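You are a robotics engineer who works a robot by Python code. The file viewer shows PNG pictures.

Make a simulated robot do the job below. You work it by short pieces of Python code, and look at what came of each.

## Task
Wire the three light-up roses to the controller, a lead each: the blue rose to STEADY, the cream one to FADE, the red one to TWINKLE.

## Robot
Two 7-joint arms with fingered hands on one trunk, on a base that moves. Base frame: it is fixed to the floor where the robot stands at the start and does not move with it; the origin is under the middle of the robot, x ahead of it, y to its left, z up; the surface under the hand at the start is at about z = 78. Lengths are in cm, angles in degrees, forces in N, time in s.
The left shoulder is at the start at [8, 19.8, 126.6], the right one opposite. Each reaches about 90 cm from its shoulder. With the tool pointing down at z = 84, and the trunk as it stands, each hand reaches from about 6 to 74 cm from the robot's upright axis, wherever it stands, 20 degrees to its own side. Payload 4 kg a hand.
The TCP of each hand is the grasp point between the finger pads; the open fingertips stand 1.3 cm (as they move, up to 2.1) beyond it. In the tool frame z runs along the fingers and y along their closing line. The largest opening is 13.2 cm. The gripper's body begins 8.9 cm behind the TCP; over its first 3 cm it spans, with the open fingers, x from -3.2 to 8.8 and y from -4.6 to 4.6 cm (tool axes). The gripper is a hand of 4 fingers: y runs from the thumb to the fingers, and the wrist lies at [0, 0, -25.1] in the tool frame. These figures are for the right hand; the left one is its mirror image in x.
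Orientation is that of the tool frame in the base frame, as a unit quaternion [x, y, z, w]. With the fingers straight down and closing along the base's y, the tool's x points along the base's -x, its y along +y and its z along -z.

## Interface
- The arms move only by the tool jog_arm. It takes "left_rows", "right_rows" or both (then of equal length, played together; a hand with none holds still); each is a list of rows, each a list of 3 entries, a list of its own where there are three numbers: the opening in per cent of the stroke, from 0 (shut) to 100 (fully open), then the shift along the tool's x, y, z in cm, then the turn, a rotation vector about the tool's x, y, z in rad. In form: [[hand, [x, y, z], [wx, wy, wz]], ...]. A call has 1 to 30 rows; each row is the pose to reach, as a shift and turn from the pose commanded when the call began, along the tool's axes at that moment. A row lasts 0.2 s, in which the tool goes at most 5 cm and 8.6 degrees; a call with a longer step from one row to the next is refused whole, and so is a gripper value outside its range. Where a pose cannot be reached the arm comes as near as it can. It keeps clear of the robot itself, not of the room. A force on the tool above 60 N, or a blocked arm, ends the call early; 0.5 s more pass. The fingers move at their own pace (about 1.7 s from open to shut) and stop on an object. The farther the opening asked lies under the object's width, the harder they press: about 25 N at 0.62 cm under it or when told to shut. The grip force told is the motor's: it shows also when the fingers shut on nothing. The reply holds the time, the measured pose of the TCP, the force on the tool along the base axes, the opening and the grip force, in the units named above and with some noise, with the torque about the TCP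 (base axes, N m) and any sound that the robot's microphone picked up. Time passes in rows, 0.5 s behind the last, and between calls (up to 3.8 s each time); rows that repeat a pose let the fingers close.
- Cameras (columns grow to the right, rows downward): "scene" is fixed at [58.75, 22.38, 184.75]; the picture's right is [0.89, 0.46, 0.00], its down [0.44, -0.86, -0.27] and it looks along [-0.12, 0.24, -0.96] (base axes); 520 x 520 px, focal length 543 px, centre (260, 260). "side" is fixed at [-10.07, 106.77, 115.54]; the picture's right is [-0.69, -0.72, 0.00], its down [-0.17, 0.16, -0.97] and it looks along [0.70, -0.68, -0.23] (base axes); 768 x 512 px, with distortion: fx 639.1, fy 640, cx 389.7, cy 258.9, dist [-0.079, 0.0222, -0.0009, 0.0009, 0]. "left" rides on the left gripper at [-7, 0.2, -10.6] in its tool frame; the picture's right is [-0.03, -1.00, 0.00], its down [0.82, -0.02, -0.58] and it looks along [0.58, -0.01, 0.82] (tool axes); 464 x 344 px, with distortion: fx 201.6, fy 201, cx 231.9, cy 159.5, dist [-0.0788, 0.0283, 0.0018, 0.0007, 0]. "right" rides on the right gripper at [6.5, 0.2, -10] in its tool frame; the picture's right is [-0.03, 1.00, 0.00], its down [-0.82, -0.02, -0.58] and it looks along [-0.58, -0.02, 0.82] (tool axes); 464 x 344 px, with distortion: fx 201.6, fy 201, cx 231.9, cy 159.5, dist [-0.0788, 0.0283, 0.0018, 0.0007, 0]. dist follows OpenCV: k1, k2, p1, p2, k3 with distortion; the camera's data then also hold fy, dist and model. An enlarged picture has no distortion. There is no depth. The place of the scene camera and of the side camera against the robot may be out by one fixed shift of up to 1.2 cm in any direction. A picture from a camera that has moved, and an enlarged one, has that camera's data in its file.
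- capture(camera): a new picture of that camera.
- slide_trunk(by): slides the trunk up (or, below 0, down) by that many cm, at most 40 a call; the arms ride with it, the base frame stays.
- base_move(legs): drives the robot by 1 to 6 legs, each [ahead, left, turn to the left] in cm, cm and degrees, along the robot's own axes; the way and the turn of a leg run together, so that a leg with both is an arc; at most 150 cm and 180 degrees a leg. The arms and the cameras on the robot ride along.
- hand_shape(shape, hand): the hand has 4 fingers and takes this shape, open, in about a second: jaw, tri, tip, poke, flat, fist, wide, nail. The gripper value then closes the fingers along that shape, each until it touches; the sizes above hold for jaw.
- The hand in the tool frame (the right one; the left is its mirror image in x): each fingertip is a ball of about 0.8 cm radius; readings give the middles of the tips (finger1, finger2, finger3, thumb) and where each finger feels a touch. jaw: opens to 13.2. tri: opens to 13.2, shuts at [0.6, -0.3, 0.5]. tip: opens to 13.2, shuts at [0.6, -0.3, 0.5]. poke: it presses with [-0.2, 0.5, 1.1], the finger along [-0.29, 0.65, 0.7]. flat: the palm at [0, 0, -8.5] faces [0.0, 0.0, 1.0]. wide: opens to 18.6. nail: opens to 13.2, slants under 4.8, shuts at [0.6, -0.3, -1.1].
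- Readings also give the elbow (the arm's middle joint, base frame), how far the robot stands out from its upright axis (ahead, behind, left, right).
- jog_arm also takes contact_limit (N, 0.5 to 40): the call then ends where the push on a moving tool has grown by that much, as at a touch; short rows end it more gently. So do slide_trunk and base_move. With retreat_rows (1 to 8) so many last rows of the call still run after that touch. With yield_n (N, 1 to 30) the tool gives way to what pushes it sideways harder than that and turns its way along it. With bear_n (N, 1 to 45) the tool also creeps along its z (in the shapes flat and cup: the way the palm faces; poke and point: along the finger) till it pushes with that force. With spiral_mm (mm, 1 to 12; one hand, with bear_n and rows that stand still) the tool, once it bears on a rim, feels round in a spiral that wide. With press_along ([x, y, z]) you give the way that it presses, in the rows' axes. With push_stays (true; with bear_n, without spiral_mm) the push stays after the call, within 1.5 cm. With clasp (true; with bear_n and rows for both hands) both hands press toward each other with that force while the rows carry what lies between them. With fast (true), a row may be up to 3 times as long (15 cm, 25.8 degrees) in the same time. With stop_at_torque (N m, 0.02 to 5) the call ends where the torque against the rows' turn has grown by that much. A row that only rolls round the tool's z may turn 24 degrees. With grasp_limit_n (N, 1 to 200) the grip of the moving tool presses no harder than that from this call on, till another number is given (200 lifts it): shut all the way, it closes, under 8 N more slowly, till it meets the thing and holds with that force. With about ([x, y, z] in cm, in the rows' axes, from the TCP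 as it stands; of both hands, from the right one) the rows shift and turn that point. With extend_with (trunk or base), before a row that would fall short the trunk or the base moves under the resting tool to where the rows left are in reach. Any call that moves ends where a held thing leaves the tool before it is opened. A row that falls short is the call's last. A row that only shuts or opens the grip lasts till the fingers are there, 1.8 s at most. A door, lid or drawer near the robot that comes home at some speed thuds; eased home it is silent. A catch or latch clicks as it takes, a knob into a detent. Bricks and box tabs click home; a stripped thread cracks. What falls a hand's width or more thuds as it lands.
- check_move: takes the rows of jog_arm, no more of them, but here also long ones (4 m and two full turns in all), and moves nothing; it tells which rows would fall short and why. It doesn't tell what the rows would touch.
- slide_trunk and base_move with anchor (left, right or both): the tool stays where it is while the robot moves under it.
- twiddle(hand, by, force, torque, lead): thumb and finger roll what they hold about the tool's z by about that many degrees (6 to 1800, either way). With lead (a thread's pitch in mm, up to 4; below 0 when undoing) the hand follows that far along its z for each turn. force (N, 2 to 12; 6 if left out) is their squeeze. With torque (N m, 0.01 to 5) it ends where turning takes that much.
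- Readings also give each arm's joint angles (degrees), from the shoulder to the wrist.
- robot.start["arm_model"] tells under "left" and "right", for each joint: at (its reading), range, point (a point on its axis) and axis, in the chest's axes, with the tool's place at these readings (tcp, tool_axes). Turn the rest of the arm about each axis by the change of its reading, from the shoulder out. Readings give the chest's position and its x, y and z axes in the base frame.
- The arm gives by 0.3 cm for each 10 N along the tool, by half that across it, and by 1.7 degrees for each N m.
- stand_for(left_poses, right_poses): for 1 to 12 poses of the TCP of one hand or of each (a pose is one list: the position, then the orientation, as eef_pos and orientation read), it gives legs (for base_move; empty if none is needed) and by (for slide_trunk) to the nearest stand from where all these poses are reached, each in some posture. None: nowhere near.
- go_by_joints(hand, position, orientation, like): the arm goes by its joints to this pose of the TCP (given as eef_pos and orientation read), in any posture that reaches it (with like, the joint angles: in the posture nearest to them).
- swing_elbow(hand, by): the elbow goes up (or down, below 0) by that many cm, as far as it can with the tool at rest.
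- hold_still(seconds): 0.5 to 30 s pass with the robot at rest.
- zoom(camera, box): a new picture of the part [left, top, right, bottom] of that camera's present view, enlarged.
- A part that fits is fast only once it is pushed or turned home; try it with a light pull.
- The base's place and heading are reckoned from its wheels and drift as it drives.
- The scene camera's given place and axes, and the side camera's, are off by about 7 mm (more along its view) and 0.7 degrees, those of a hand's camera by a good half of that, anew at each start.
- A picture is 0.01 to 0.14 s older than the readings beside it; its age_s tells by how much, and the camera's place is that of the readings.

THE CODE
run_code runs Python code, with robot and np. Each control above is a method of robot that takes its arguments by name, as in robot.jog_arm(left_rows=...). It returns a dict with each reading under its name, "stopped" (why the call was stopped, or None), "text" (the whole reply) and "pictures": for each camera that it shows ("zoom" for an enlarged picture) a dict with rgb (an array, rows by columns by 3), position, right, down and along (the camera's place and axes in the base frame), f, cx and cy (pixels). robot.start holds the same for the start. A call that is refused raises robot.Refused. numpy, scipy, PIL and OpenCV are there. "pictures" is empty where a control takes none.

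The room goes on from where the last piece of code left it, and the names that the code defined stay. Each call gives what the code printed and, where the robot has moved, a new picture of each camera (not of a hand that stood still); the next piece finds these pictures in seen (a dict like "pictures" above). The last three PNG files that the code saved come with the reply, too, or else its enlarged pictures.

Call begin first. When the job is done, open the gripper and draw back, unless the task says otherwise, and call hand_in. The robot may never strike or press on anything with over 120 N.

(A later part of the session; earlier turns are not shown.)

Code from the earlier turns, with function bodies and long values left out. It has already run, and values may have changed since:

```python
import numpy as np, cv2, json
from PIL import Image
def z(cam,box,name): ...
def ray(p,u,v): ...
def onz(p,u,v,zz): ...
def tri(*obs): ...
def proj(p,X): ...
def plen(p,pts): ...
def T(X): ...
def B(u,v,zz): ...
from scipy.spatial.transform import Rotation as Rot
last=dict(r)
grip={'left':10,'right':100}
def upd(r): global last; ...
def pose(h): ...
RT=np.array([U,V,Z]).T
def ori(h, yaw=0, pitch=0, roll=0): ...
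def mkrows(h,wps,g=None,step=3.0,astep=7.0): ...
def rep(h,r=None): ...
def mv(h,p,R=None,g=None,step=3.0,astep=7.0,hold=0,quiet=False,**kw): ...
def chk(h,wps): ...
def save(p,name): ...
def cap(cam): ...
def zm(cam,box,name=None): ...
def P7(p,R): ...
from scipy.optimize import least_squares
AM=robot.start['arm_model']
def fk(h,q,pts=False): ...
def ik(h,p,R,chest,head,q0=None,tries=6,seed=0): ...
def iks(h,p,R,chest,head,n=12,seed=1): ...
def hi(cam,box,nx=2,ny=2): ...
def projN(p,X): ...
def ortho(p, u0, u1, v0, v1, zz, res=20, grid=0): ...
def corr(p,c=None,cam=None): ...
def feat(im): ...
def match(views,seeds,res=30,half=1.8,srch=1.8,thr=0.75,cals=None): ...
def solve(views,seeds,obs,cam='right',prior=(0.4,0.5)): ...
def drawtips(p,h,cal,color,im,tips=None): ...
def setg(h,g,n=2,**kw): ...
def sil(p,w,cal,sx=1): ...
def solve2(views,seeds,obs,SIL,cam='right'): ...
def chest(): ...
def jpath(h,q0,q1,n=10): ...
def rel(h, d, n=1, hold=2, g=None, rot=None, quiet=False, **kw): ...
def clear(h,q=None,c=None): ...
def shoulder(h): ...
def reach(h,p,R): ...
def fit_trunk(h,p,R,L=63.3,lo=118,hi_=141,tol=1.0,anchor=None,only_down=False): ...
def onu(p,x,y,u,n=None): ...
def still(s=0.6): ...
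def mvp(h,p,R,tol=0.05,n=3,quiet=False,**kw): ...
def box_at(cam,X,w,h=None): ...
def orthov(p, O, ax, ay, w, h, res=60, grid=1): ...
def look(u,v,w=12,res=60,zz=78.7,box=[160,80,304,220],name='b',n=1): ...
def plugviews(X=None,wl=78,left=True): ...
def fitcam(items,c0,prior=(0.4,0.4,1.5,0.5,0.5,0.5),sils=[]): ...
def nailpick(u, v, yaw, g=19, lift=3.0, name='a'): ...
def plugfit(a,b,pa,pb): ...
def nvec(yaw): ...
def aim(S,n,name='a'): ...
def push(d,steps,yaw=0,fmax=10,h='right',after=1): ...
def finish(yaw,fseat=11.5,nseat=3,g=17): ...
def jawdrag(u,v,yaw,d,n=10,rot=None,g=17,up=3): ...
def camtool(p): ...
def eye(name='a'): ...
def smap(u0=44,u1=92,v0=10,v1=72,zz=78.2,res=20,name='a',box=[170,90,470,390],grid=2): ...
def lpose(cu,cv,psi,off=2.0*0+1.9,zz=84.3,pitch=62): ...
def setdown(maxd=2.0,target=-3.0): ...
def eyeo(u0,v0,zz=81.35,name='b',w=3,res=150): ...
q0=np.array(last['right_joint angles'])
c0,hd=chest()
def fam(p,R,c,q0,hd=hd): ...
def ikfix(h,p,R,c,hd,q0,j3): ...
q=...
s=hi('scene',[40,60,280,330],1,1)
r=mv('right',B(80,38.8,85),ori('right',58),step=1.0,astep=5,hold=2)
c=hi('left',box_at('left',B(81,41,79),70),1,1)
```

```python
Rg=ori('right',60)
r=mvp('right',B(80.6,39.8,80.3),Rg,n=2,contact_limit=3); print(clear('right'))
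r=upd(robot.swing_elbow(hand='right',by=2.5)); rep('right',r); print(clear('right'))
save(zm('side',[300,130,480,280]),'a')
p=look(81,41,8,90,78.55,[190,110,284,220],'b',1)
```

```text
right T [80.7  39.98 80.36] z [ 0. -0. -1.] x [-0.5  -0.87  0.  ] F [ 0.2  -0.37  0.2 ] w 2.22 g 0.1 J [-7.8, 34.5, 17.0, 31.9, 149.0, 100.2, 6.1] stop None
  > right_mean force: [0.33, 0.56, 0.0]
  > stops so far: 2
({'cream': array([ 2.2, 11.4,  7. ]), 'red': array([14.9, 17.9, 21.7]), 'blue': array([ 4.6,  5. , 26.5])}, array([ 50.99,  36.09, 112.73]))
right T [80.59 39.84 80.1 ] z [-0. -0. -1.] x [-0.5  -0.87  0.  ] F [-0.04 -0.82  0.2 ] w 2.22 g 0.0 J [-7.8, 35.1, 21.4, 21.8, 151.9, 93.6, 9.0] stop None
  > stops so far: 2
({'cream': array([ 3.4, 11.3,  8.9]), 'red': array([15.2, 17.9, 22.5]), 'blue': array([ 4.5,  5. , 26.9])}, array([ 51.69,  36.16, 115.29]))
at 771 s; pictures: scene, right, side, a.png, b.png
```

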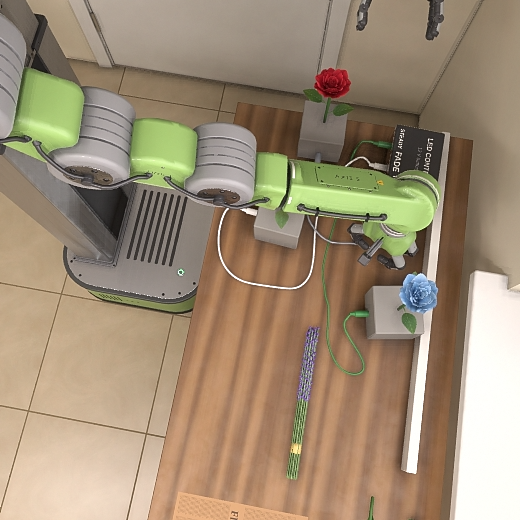

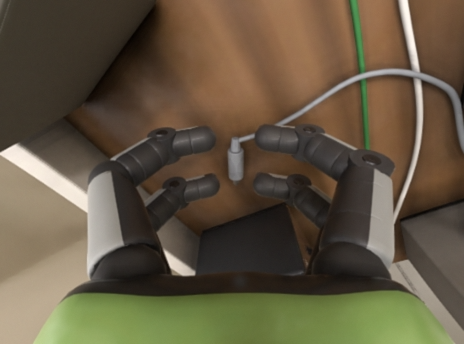

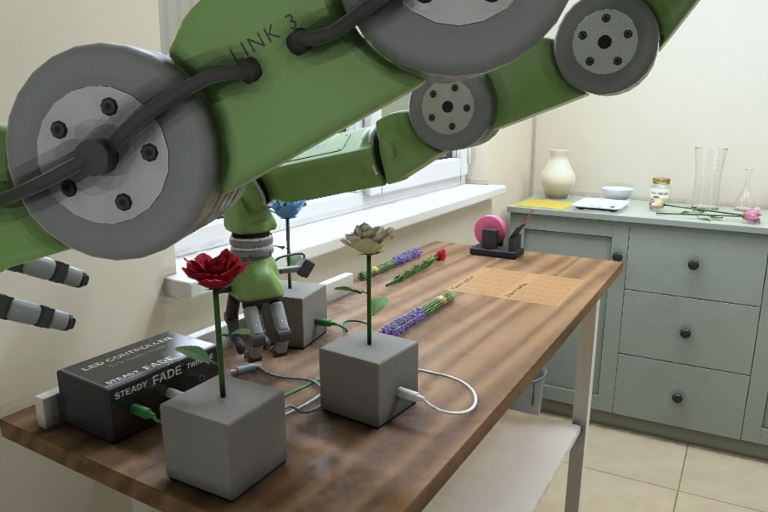

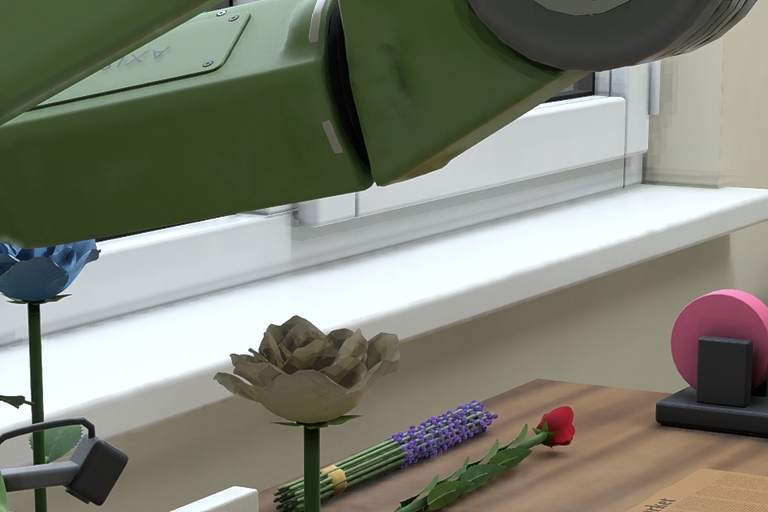

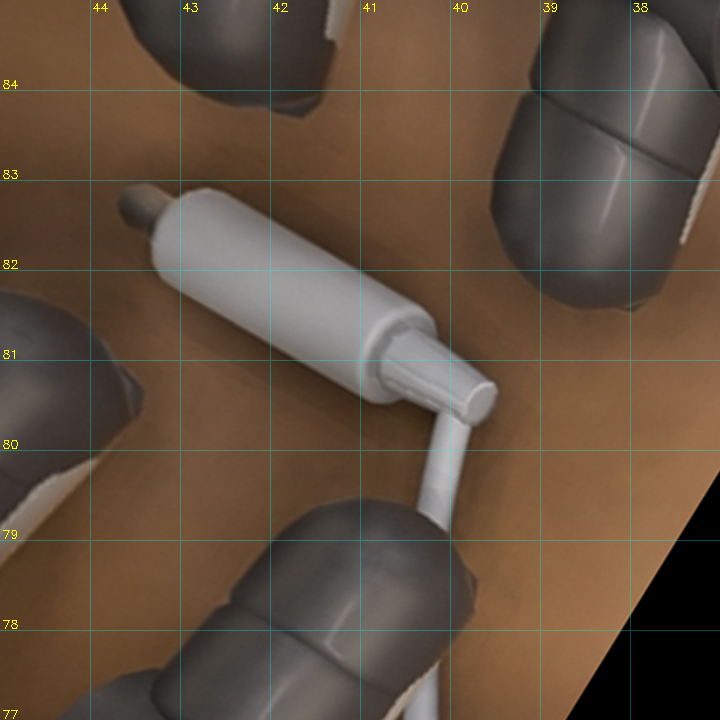

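```python
ok=nailpick(80.6,39.76,60,g=17,lift=3.0); print(ok, clear('right')[0])
save(zm('side',[205,320,335,410]),'b')
```

```text
reach 63.749318286787066 {'cream': array([ 2.4, 11.1,  8.6]), 'red': array([14.8, 17.8, 22.2]), 'blue': array([ 3.9,  4.9, 26.5])}
right T [80.72 39.72 77.78] z [ 0.01 -0.   -1.  ] x [-0.5  -0.87  0.  ] F [-0.57 -0.14  0.8 ] w 2.29 g 0.2 J [-7.6, 39.8, 13.3, 20.3, 154.5, 86.9, 11.5] stop stopped in row 10 (right hand): the force on the tool changed by as much as was asked; the commanded pose now lies on the row's line, as far along as the tool got
  > right_touch: [-, [-1.81, 1.88, -0.37], -, [1.84, -1.96, -0.3]]
  > stops so far: 2
  > stopped in row 10 (right hand): the force on the tool changed by as much as was asked; the commanded pose now lies on the row's line, as far along as the tool got
right T [80.68 39.64 77.56] z [ 0.01 -0.   -1.  ] x [-0.5  -0.87  0.  ] F [-0.02 -0.41  1.9 ] w 0.4 g 6.1 J [-7.6, 40.2, 12.8, 20.2, 154.6, 86.5, 11.6] stop None
  > right_mean force: [0.1, 0.15, 2.99]
  > right_touch: [-, [-1.77, 0.7, -1.09], [-1.79, -0.74, -0.94], -]
  > stops so far: 2
right T [80.55 39.61 78.12] z [ 0.01 -0.   -1.  ] x [-0.5  -0.87  0.  ] F [-0.87 -0.47 -0.6 ] w 0.21 g 20.1 J [-7.7, 37.9, 15.7, 21.3, 153.9, 88.6, 10.9] stop None
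  > right_mean force: [-0.07, 0.25, -0.17]
  > right_touch: [-, [-1.79, 0.59, -1.15], [-1.81, -0.67, -1.2], -]
  > stops so far: 2
[[1.81, 0.46, -1.3], [-1.85, 1.08, -1.29], [-1.78, -1.11, -1.15], [1.74, -0.65, -1.31]]
True {'cream': array([ 2.3, 11.1,  8.5]), 'red': array([14.7, 17.8, 22.2]), 'blue': array([ 3.8,  4.9, 26.4])}
at 783 s; pictures: scene, right, side, a.png, b.png
```

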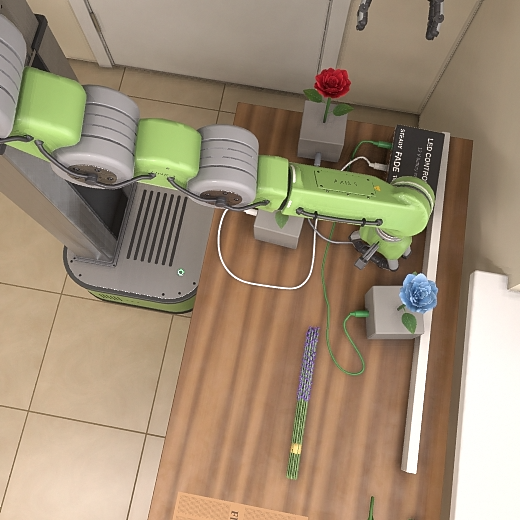

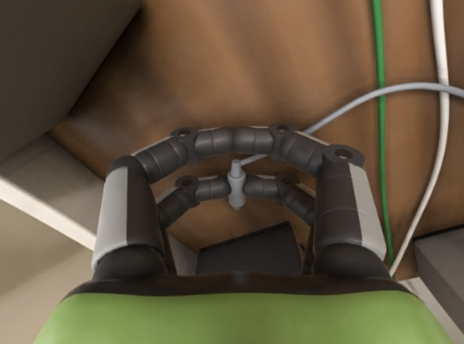

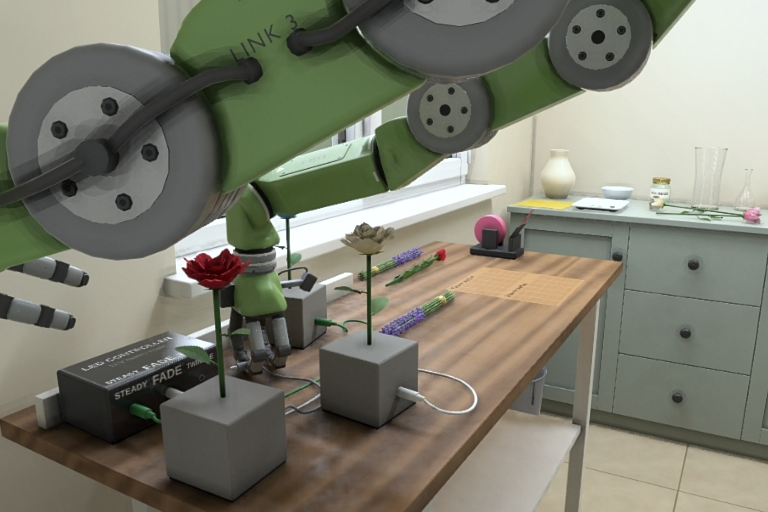

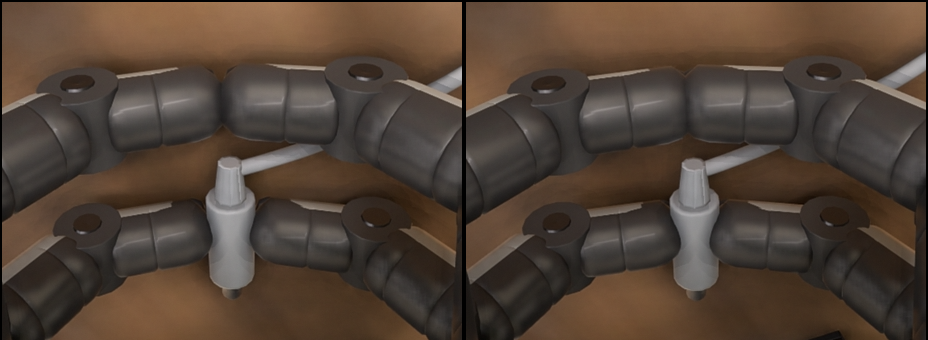

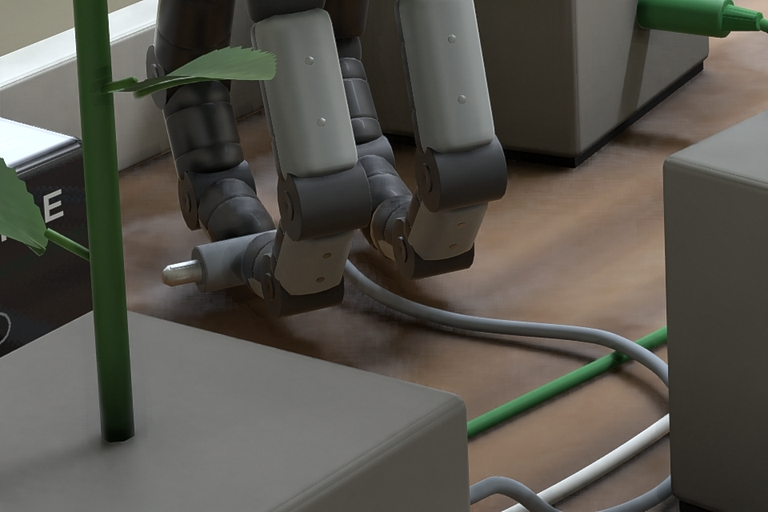

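```python
print(last['text'])
r=rel('right',[0,0,1.0],3,2); 
r=rel('right',[0,0,2.0],4,2); 
```

```text
t: 782.9
left_eef_pos: [51.3, 94.42, 100.09]
left_orientation: [0.686, -0.513, 0.415, 0.307]
left_wrist_force: [0.3, -0.5, 0.1]
left_mean force: [-0.05, -0.04, -0.09]
left_ft_torque: [-0.01, 0.0, 0.0]
left_width: 11.05
left_gripper_force: 0.1
left_shape: jaw
left_fingertips: [[-1.74, 6.42, 0.47], [1.8, 6.37, 0.52], [1.83, -6.42, 0.48], [-1.86, -6.49, 0.51]]
left_joint angles: [28.0, 34.4, 15.1, 45.1, 128.6, -156.5, -122.1]
left_elbow: [22.7, 94.51, 113.26]
right_eef_pos: [65.77, 61.09, 78.12]
right_orientation: [-0.62, 0.784, -0.003, 0.002]
right_wrist_force: [-0.7, -0.7, -0.6]
right_mean force: [-0.07, 0.25, -0.17]
right_ft_torque: [-0.01, -0.04, -0.01]
right_width: 0.21
right_gripper_force: 20.1
right_shape: nail
right_fingertips: [[1.81, 0.46, -1.3], [-1.85, 1.08, -1.29], [-1.78, -1.11, -1.15], [1.74, -0.65, -1.31]]
right_touch: [-, [-1.79, 0.59, -1.15], [-1.81, -0.67, -1.2], -]
right_joint angles: [-7.7, 37.9, 15.7, 21.3, 153.9, 88.6, 10.9]
right_elbow: [39.28, 49.71, 115.0]
right joints allow a turn about the tool's z of: [160.0, -180.0]
trunk travel left (down, up): [-76.2, 7.8]
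robot x, y, heading: [2.74, 56.22, 15.8]
stands out: [69.4, 27.5, 51.6, 27.5]
chest position: [2.76, 56.29, 135.21]
chest axes: [[0.9618, 0.2736, -0.0033], [-0.2736, 0.9618, -0.0009], [0.003, 0.0018, 1.0]]
stops so far: 2
right T [80.56 39.84 78.97] z [ 0.01 -0.   -1.  ] x [-0.5  -0.87  0.  ] F [0.46 0.49 0.1 ] w 0.21 g 19.5 J [-7.8, 35.3, 19.3, 22.5, 152.7, 91.5, 9.8] stop None
  > right_mean force: [-0.35, 0.12, 0.39]
  > right_touch: [-, [-1.74, 0.56, -1.15], [-1.84, -0.63, -1.22], -]
  > stops so far: 2
right T [80.49 39.59 80.98] z [ 0.01 -0.   -1.  ] x [-0.5  -0.87  0.  ] F [-0.52 -0.68  0.5 ] w 0.21 g 20.2 J [-7.6, 31.6, 25.0, 24.3, 150.6, 96.5, 7.6] stop None
  > right_mean force: [-0.2, 0.28, 0.09]
  > right_touch: [-, [-1.85, 0.58, -1.15], [-1.81, -0.6, -1.26], -]
  > stops so far: 2
at 785 s; pictures: scene, right, side
```

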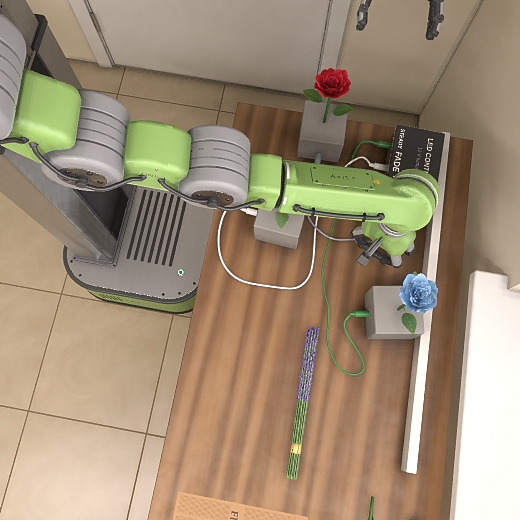

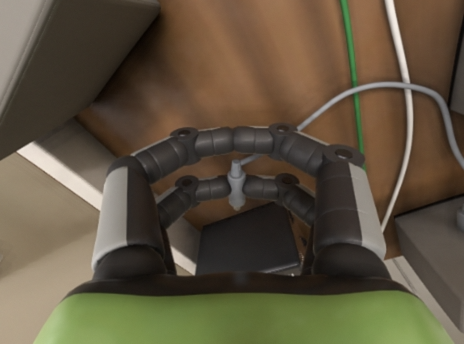

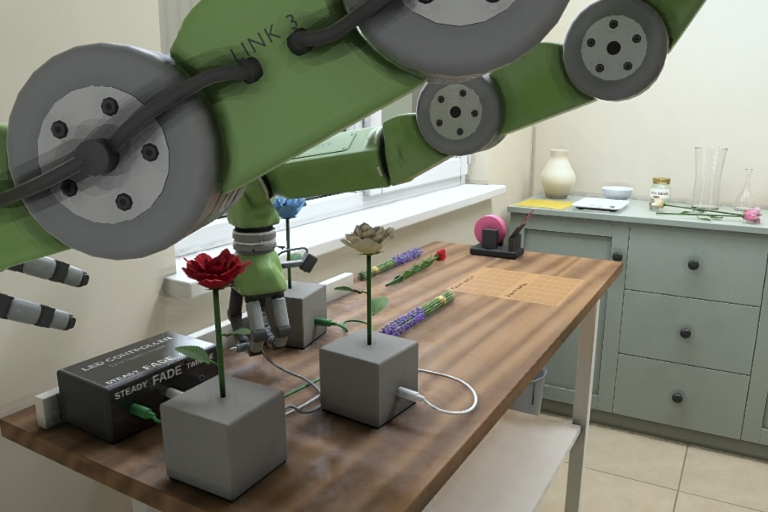

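```python
r=mv('right',B(79,41,84),ori('right',45),step=0.8,astep=4,hold=0,quiet=True)
r=mv('right',B(76.0,43.5,85),ori('right',-3),step=0.8,astep=4,hold=2); print(clear('right')[0])
a,b=plugviews(wl=50); save(a,'a'); save(b,'b')
save(zm('side',[215,300,335,390]),'c')
```

```text
right T [75.91 43.46 85.02] z [-0.    0.01 -1.  ] x [-1.    0.05  0.  ] F [ 0.1  -0.03 -0.8 ] w 0.21 g 20.0 J [-12.3, 15.4, 37.0, 42.0, 142.0, 115.6, 66.0] stop None
  > right_mean force: [0.11, 0.15, 0.6]
  > right_touch: [-, [-1.89, 0.58, -1.22], [-1.8, -0.64, -1.19], -]
  > stops so far: 2
{'cream': array([3.5, 6.4, 9.1]), 'red': array([12.8, 12.3, 23.3]), 'blue': array([11.3, 10.1, 31.2])}
at 790 s; pictures: scene, right, side, a.png, b.png, c.png
```

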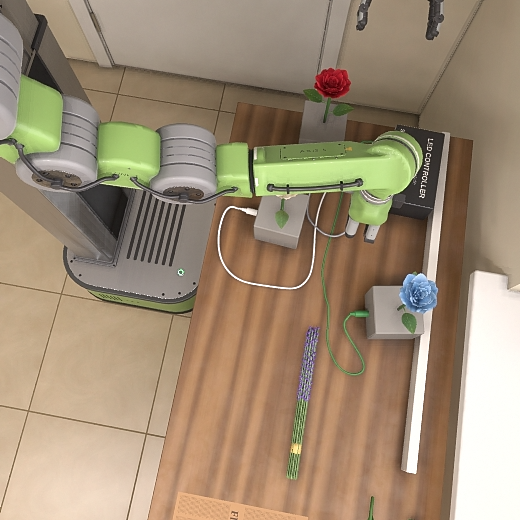

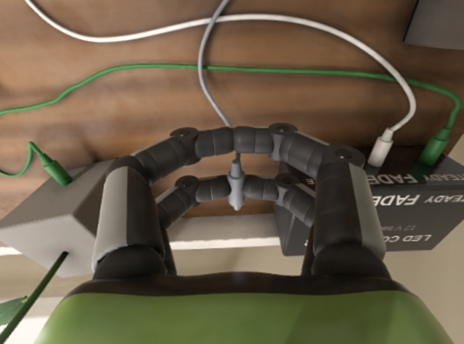

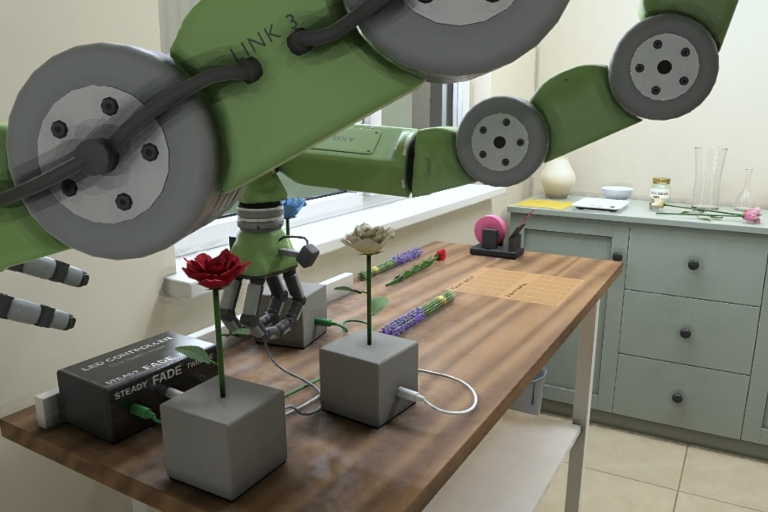

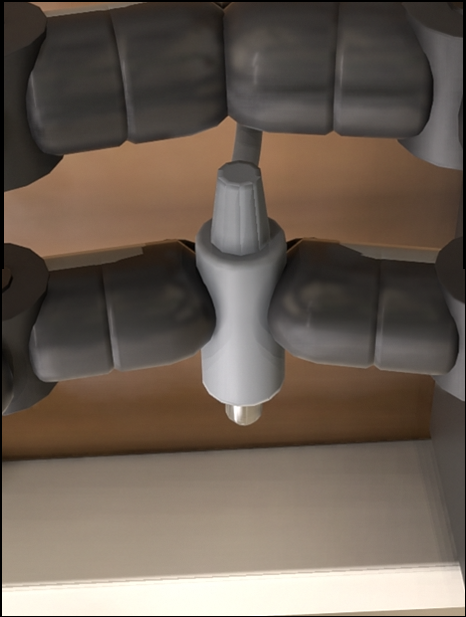

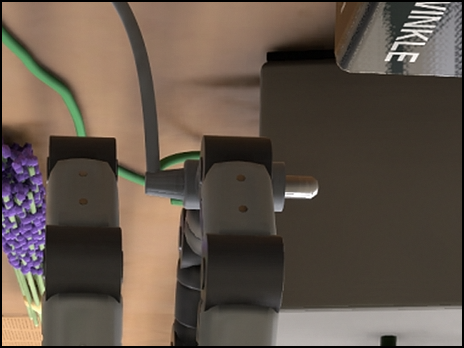

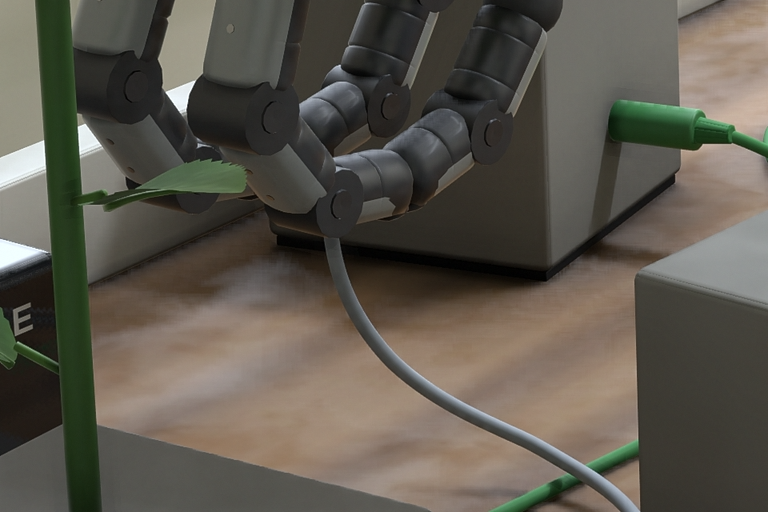

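```python
tipA,relA=plugfit(a,b,((238,173),(243.5,414)),((146,185),(318,187)))
r=mv('right',B(73.5,50.5,86),ori('right',-3),step=0.8,astep=4,hold=2); print(clear('right')[0])
p=hi('right',[150,90,370,260],2,2); save(p,'a')
c=hi('left',box_at('left',B(78,54,82),90),1,1); save(c,'b')
```

```text
relief [75.47 43.45 86.26] [0.07, 0.07] [ 0.47 -0.03 -1.23]
tip [79.96 43.22 86.08] [0.13, 0.13] [-4.03 -0.02 -1.07]
len 4.5 yaw -2.9 pitch -2.2
right T [73.49 50.66 86.03] z [-0. -0. -1.] x [-1.    0.05  0.  ] F [ 0.15  0.16 -0.1 ] w 0.21 g 20.5 J [-21.1, 13.9, 38.3, 44.4, 139.5, 119.0, 72.9] stop None
  > right_mean force: [0.16, 0.29, 0.0]
  > right_touch: [-, [-1.84, 0.58, -1.19], [-1.82, -0.54, -1.16], -]
  > stops so far: 2
{'cream': array([3.9, 6.4, 9.3]), 'red': array([ 7.6,  4.8, 22. ]), 'blue': array([18.6, 17.8, 33. ])}
at 793 s; pictures: scene, right, side, a.png, b.png
```

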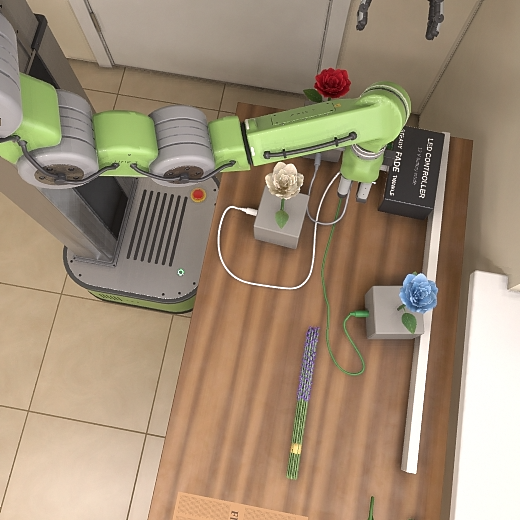

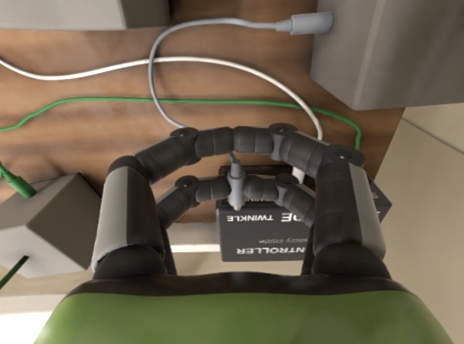

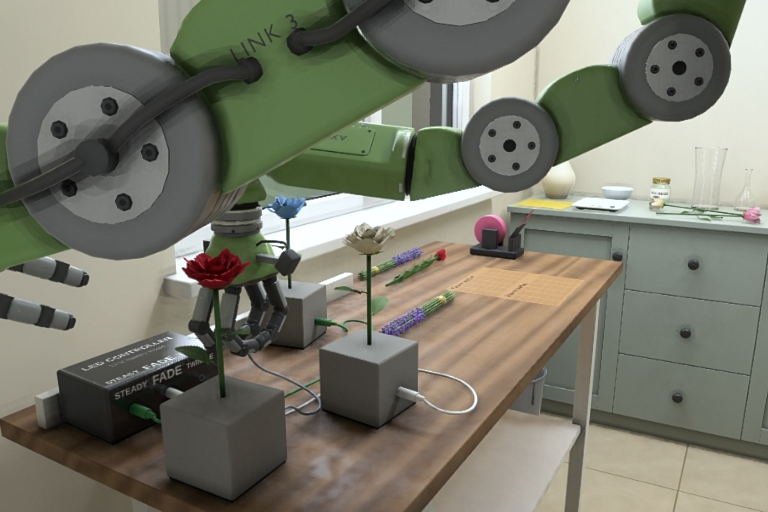

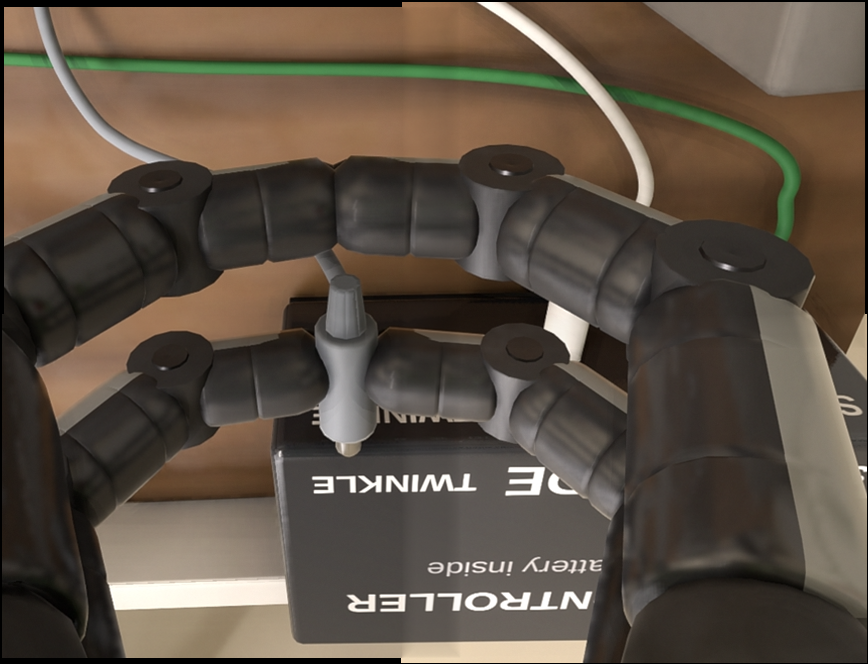

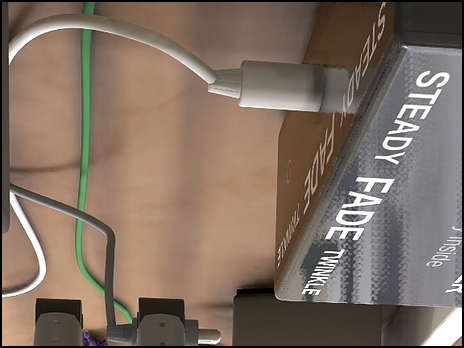

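```python
r=upd(robot.slide_trunk(by=3,anchor='right')); print(chest()[0])
Ri=ori('right',-3,2,-7); n3=nvec(-3)
S=B(80.05,51.6,81.4)
def tcp_for(gap,dz=0): return S-gap*n3+np.array([0,0,dz])-Ri.apply(tipA)
print(T(tcp_for(1.3)),np.linalg.norm(reach('right',tcp_for(-1),Ri)))
r=mv('right',tcp_for(1.3,4.5),Ri,step=0.6,astep=2.5,hold=1,contact_limit=3)
r=mv('right',tcp_for(1.3,1.5),Ri,step=0.5,astep=2.5,hold=2,contact_limit=2.5); print(clear('right'))
p=hi('right',[170,110,350,260],2,1); save(p,'a')
c=hi('left',box_at('left',B(77,54,82),70),1,1); save(c,'b')
save(zm('side',[130,300,330,440]),'c')
```

```text
[  2.56  56.27 138.11]
[74.78 52.05 80.2 ] 62.02748995986833
right T [74.63 52.04 84.78] z [ 0.04  0.12 -0.99] x [-1.    0.05 -0.03] F [-1.15  0.34  0.  ] w 0.21 g 19.9 J [-19.2, 15.7, 31.6, 43.2, 153.3, 104.0, 78.5] stop None
  > right_touch: [-, [-1.79, 0.67, -1.16], [-1.78, -0.6, -1.23], -]
  > stops so far: 2
right T [74.82 52.13 81.68] z [ 0.04  0.12 -0.99] x [-1.    0.05 -0.03] F [ 0.88  0.15 -1.1 ] w 0.21 g 19.4 J [-19.1, 19.4, 25.6, 40.1, 156.6, 96.8, 81.2] stop None
  > right_mean force: [0.05, -0.02, -0.54]
  > right_touch: [-, [-1.77, 0.54, -1.2], [-1.83, -0.69, -1.25], -]
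  > stops so far: 2
({'cream': array([ 1.5,  6.2, 10. ]), 'red': array([ 6.3,  5.1, 22.6]), 'blue': array([15.4, 16.6, 32.8])}, array([ 45.05,  39.36, 112.99]))
at 797 s; pictures: scene, right, left, side, a.png, b.png, c.png
```

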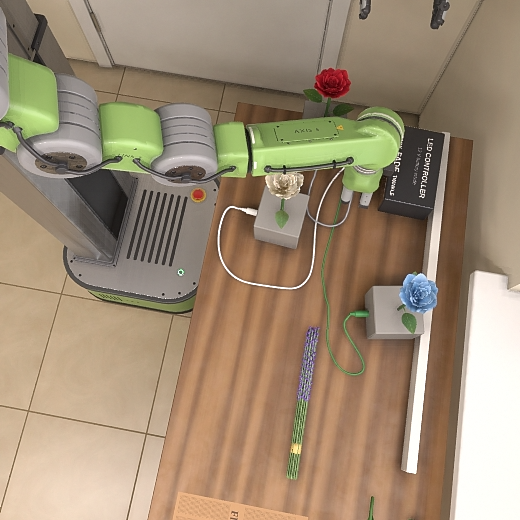

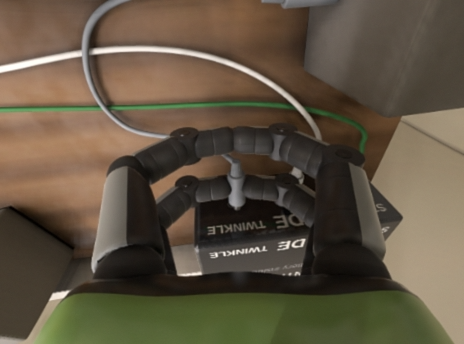

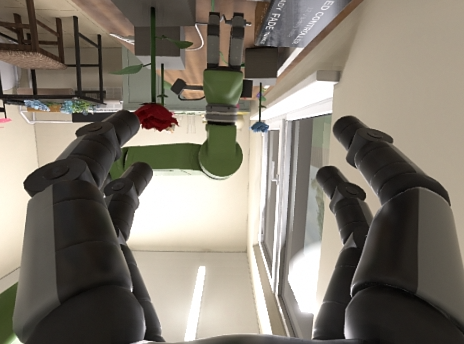

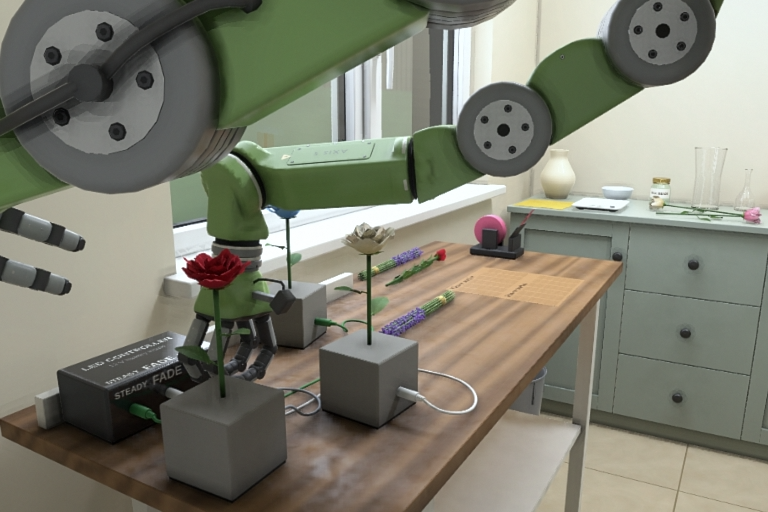

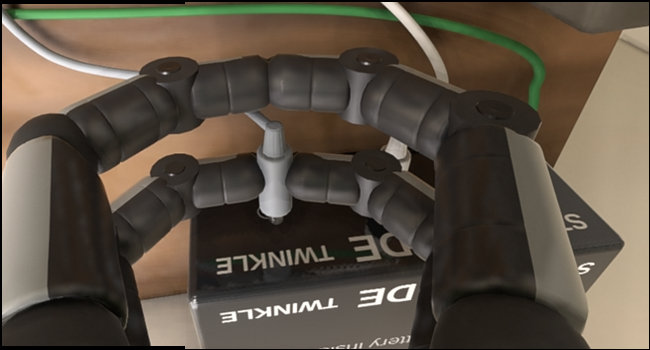

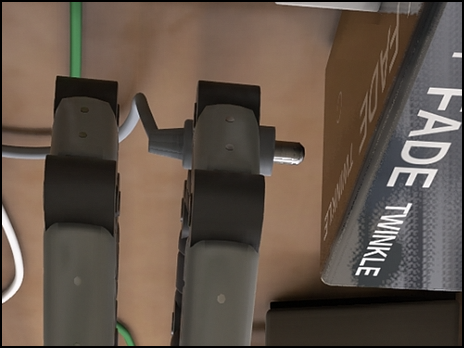

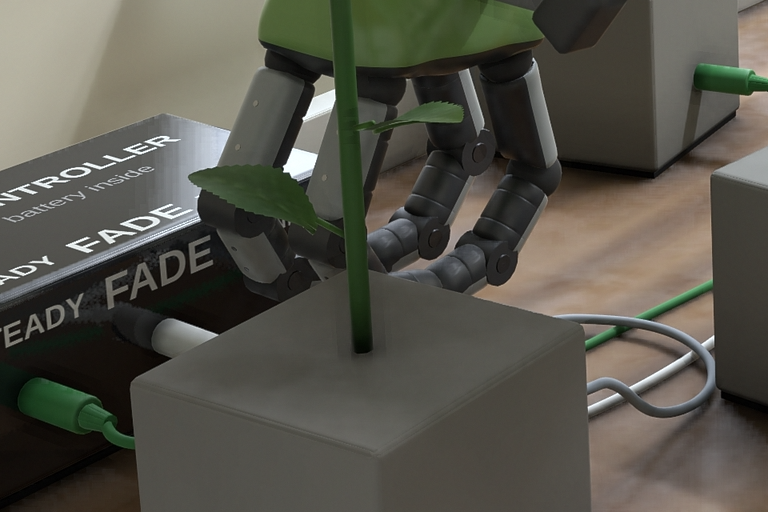

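```python
r=upd(robot.swing_elbow(hand='right',by=4)); print(clear('right'))
r=mvp('right',tcp_for(1.3,0),Ri,step=0.4,contact_limit=2.5); print(clear('right')[0])
still(0.5)
a=hi('right',[205,160,270,235],1,1); save(a,'a')
b=hi('left',box_at('left',B(79,51.7,81.4),34),1,1); save(b,'b')
im=ortho(corr(a),77.5,82,49.5,54,81.4,150,0); Image.fromarray(im).save('c.png')
```

```text
({'cream': array([ 2.6,  6.4, 12.1]), 'red': array([ 6.4,  5.2, 23.5]), 'blue': array([15.4, 16.6, 33.2])}, array([ 46.11,  39.67, 116.63]))
right T [74.65 51.98 80.12] z [ 0.03  0.12 -0.99] x [-1.    0.05 -0.03] F [ 0.37  0.2  -0.7 ] w 0.21 g 19.9 J [-19.2, 19.2, 35.1, 21.4, 161.5, 85.0, 85.0] stop None
  > right_mean force: [-0.48, -0.03, -0.21]
  > right_touch: [-, [-1.76, 0.59, -1.17], [-1.76, -0.64, -1.19], -]
  > stops so far: 2
{'cream': array([ 1.5,  6.1, 11.7]), 'red': array([ 5.7,  5.1, 23.1]), 'blue': array([15.1, 16.4, 32.9])}
at 803 s; pictures: scene, right, side, a.png, b.png, c.png
```

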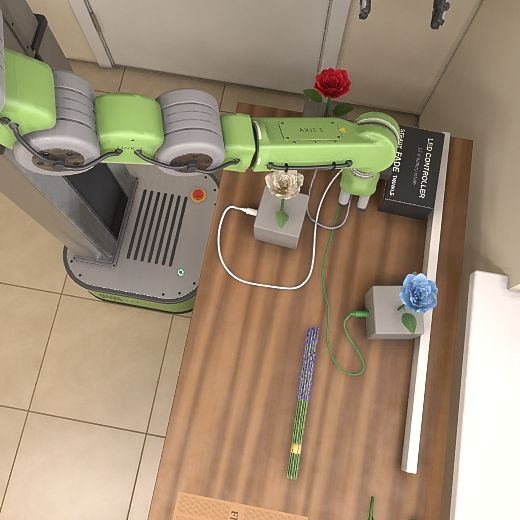

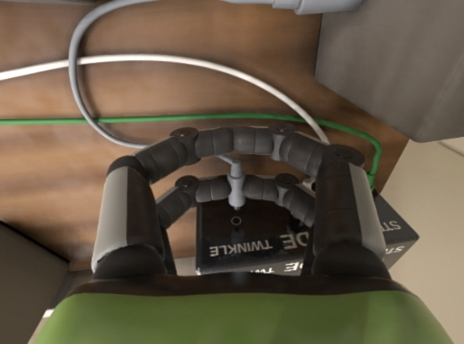

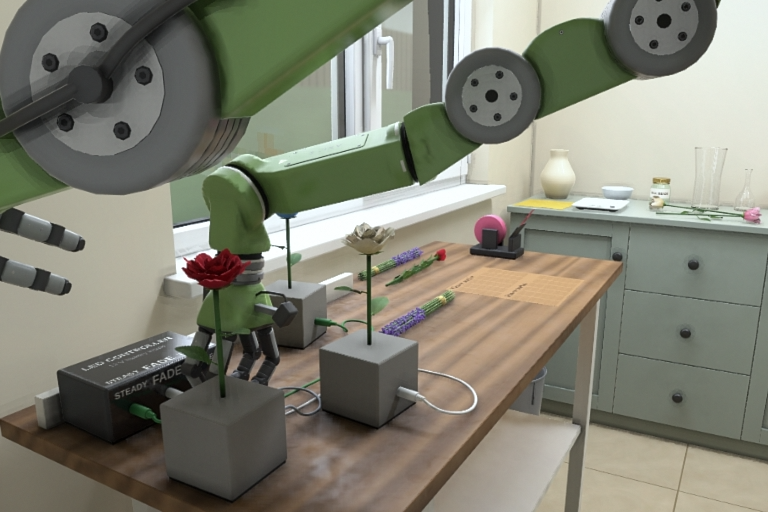

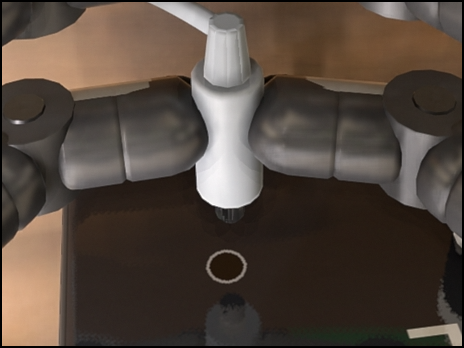

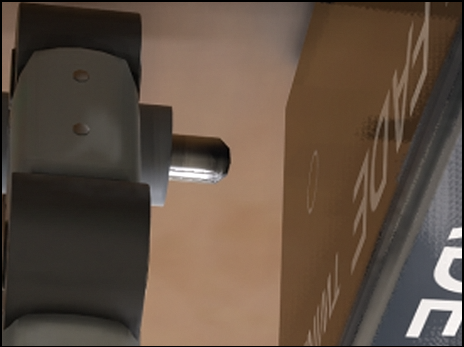

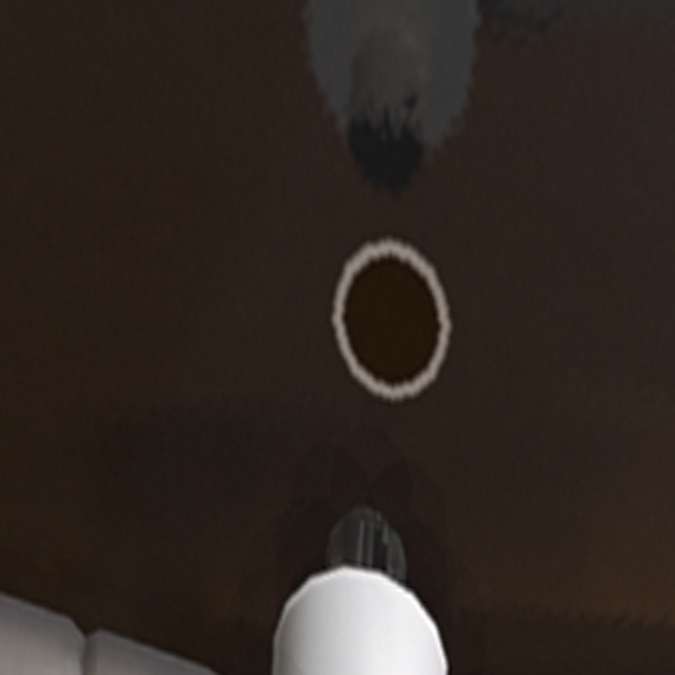

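```python
A,Bc=corr(a),corr(b)
Xs,e=tri((A,226.5,266.5),(Bc,314,181)); print('socket',T(Xs),e)
Xt,e=tri((A,230,217),(Bc,228,160)); print('tip',T(Xt),e)
d=Xs-Xt; d=d-n3*(d@n3); print('offset',T(d),'gap',(Xs-Xt)@n3)
r=rel('right',T(n3*0.9)+np.array([0,-0.1,0.13]),4,3,contact_limit=2.5)
still(0.5)
a=hi('right',[205,160,270,235],1,1); save(a,'a')
b=hi('left',box_at('left',B(79,51.7,81.4),34),1,1); save(b,'b')
im=ortho(corr(a),78,81.5,49.8,53.3,81.4,180,0); Image.fromarray(im).save('c.png')
```

```text
socket [79.89 51.38 81.39] [0.01, 0.01]
tip [78.59 51.56 81.26] [0.01, 0.01]
offset [-0.01 -0.11  0.13] gap 1.307173203566087
right T [75.55 51.82 80.26] z [ 0.03  0.12 -0.99] x [-1.    0.05 -0.03] F [-0.79 -0.18 -0.2 ] w 0.21 g 19.8 J [-18.6, 23.1, 31.8, 19.9, 162.0, 83.8, 84.8] stop None
  > right_mean force: [-0.15, 0.09, 0.08]
  > right_touch: [-, [-1.83, 0.55, -1.18], [-1.79, -0.54, -1.17], -]
  > stops so far: 2
at 805 s; pictures: scene, right, side, a.png, b.png, c.png
```

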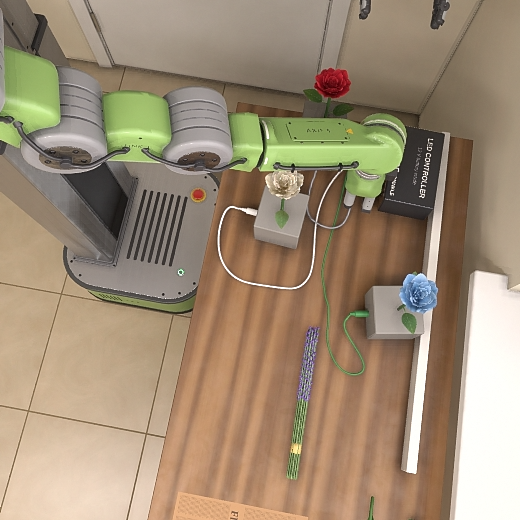

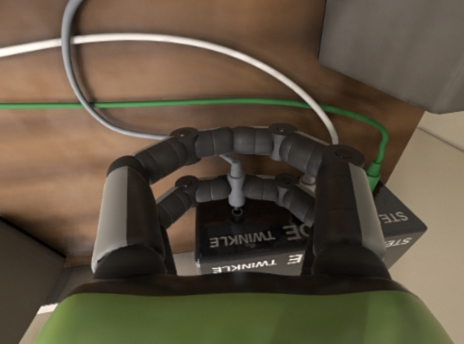

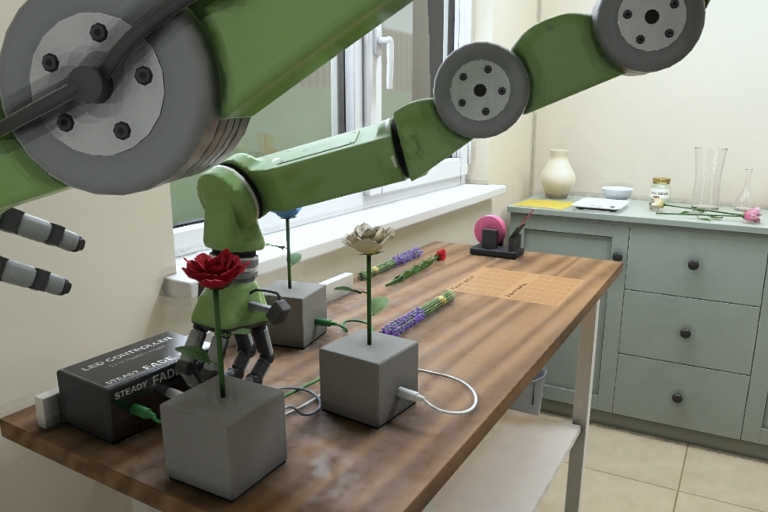

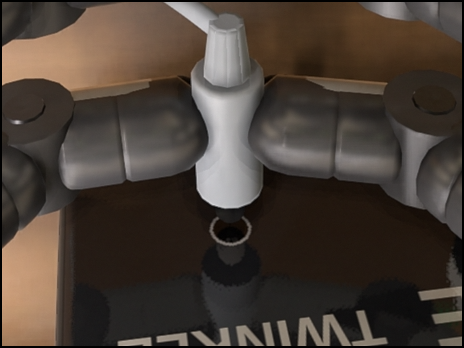

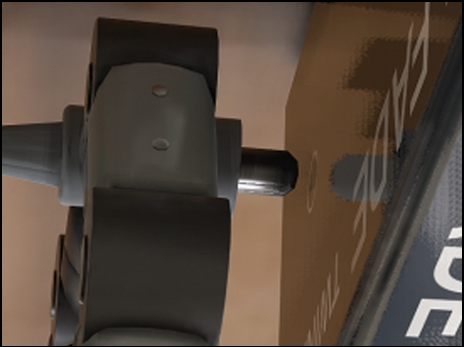

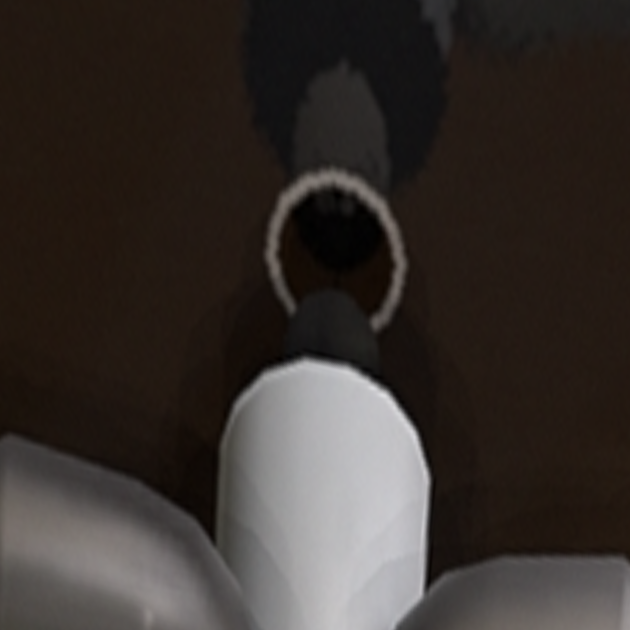

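```python
ims=[]
r=rel('right',T(n3*0.15)+np.array([0,0,0.1]),1,3,quiet=True); print(T(pose('right')[0]),T(r['right_mean force']))
def lview(): return zm('left',box_at('left',B(79.5,51.5,81.4),24))['rgb']
ims.append(lview())
for i in range(3):
    r=rel('right',T(n3*0.15),1,3,quiet=True); F=T(r['right_mean force']); print(T(pose('right')[0]),F)
    ims.append(lview())
    if F[0]<-1.5: break
Image.fromarray(np.hstack([i[60:290,100:380] for i in ims])).save('b.png'); eye('a');
```

```text
[75.86 51.71 80.22] [-0.19 -0.02 -0.4 ]
[75.87 51.72 80.36] [ 0.29 -0.04  0.08]
[75.89 51.72 80.27] [-0.6   0.27 -0.32]
[76.08 51.95 80.35] [-2.19  0.19 -0.57]
at 809 s; pictures: scene, right, side, b.png, a.png
```

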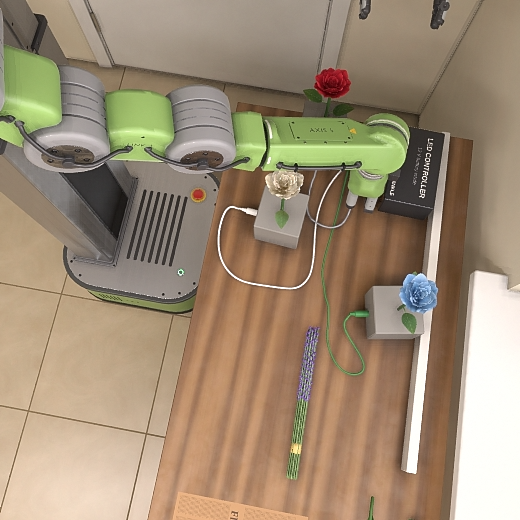

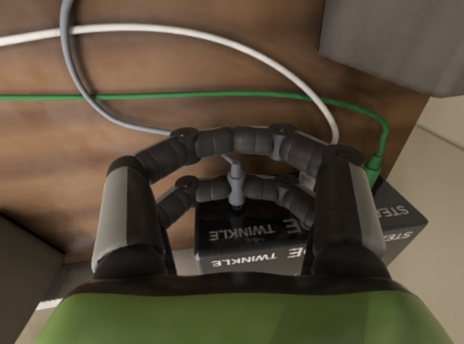

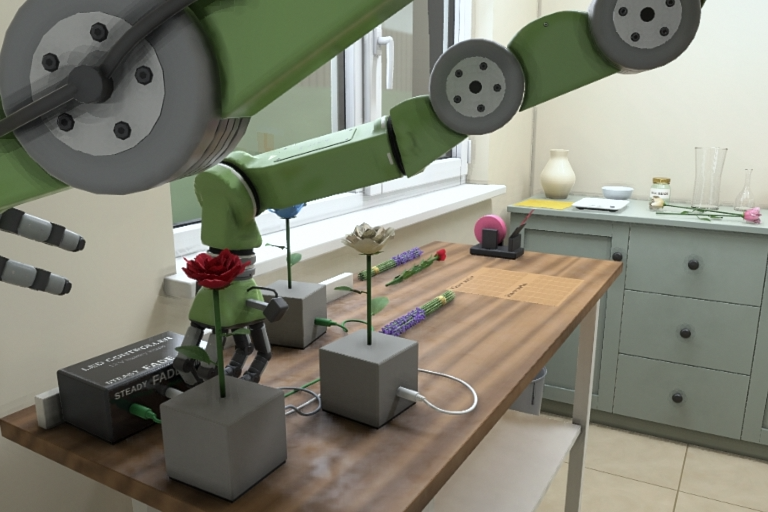

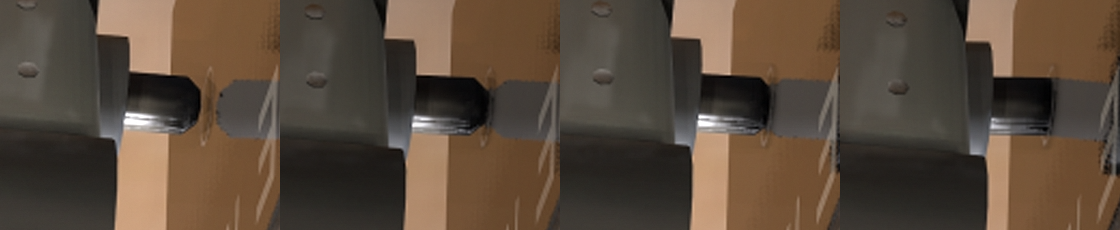

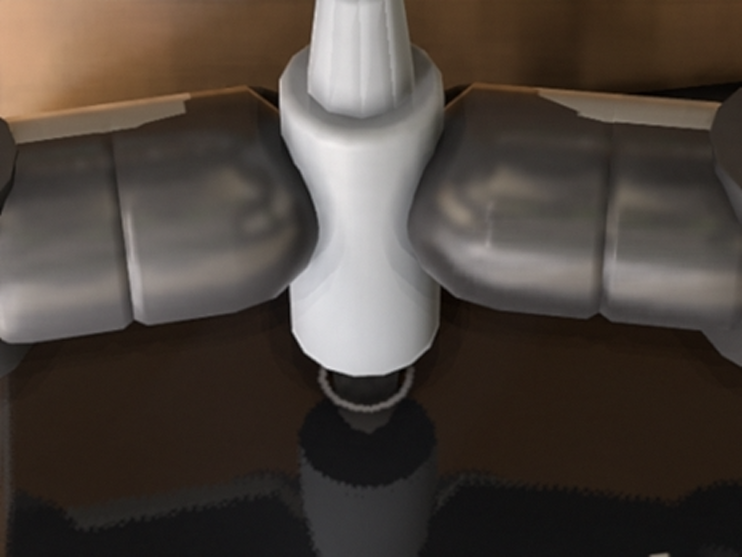

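```python
ims=[lview()]
s=push(0.2,3,-3,8.5,after=0); ims.append(lview())
if not s:
    s=push(0.2,4,-3,12.5,after=0); ims.append(lview())
Image.fromarray(np.hstack([i[40:310,80:400] for i in ims])).save('b.png'); eye('a'); rep('right')
```

```text
0 [76.13 51.65 80.48] F [-3.52 -0.03 -0.43] g 20.0 ['stops so far: 2'] 
1 [76.34 51.71 80.4 ] F [-4.83  0.64 -0.21] g 19.9 ['stops so far: 2'] 
2 [76.54 51.58 80.38] F [-7.69  1.15 -0.33] g 20.5 ['stops so far: 2'] 
0 [76.49 51.66 80.32] F [-9.55  0.91  0.9 ] g 19.8 ['stops so far: 2'] 
1 [77.04 51.67 80.32] F [-6.73 -1.16  0.44] g 19.8 ['stops so far: 2'] 
2 [77.1  51.61 80.28] F [-8.86 -0.85  0.89] g 19.9 ['stops so far: 2'] 
3 [77.26 51.62 80.19] F [-8.9  -1.71  1.35] g 20.0 ['stops so far: 2'] 
right T [77.26 51.62 80.19] z [ 0.04  0.12 -0.99] x [-1.    0.06 -0.03] F [-8.26 -2.12  0.8 ] w 0.21 g 20.0 J [-17.9, 30.3, 24.3, 18.8, 162.7, 82.3, 84.6] stop None
at 817 s; pictures: scene, right, side, b.png, a.png
```

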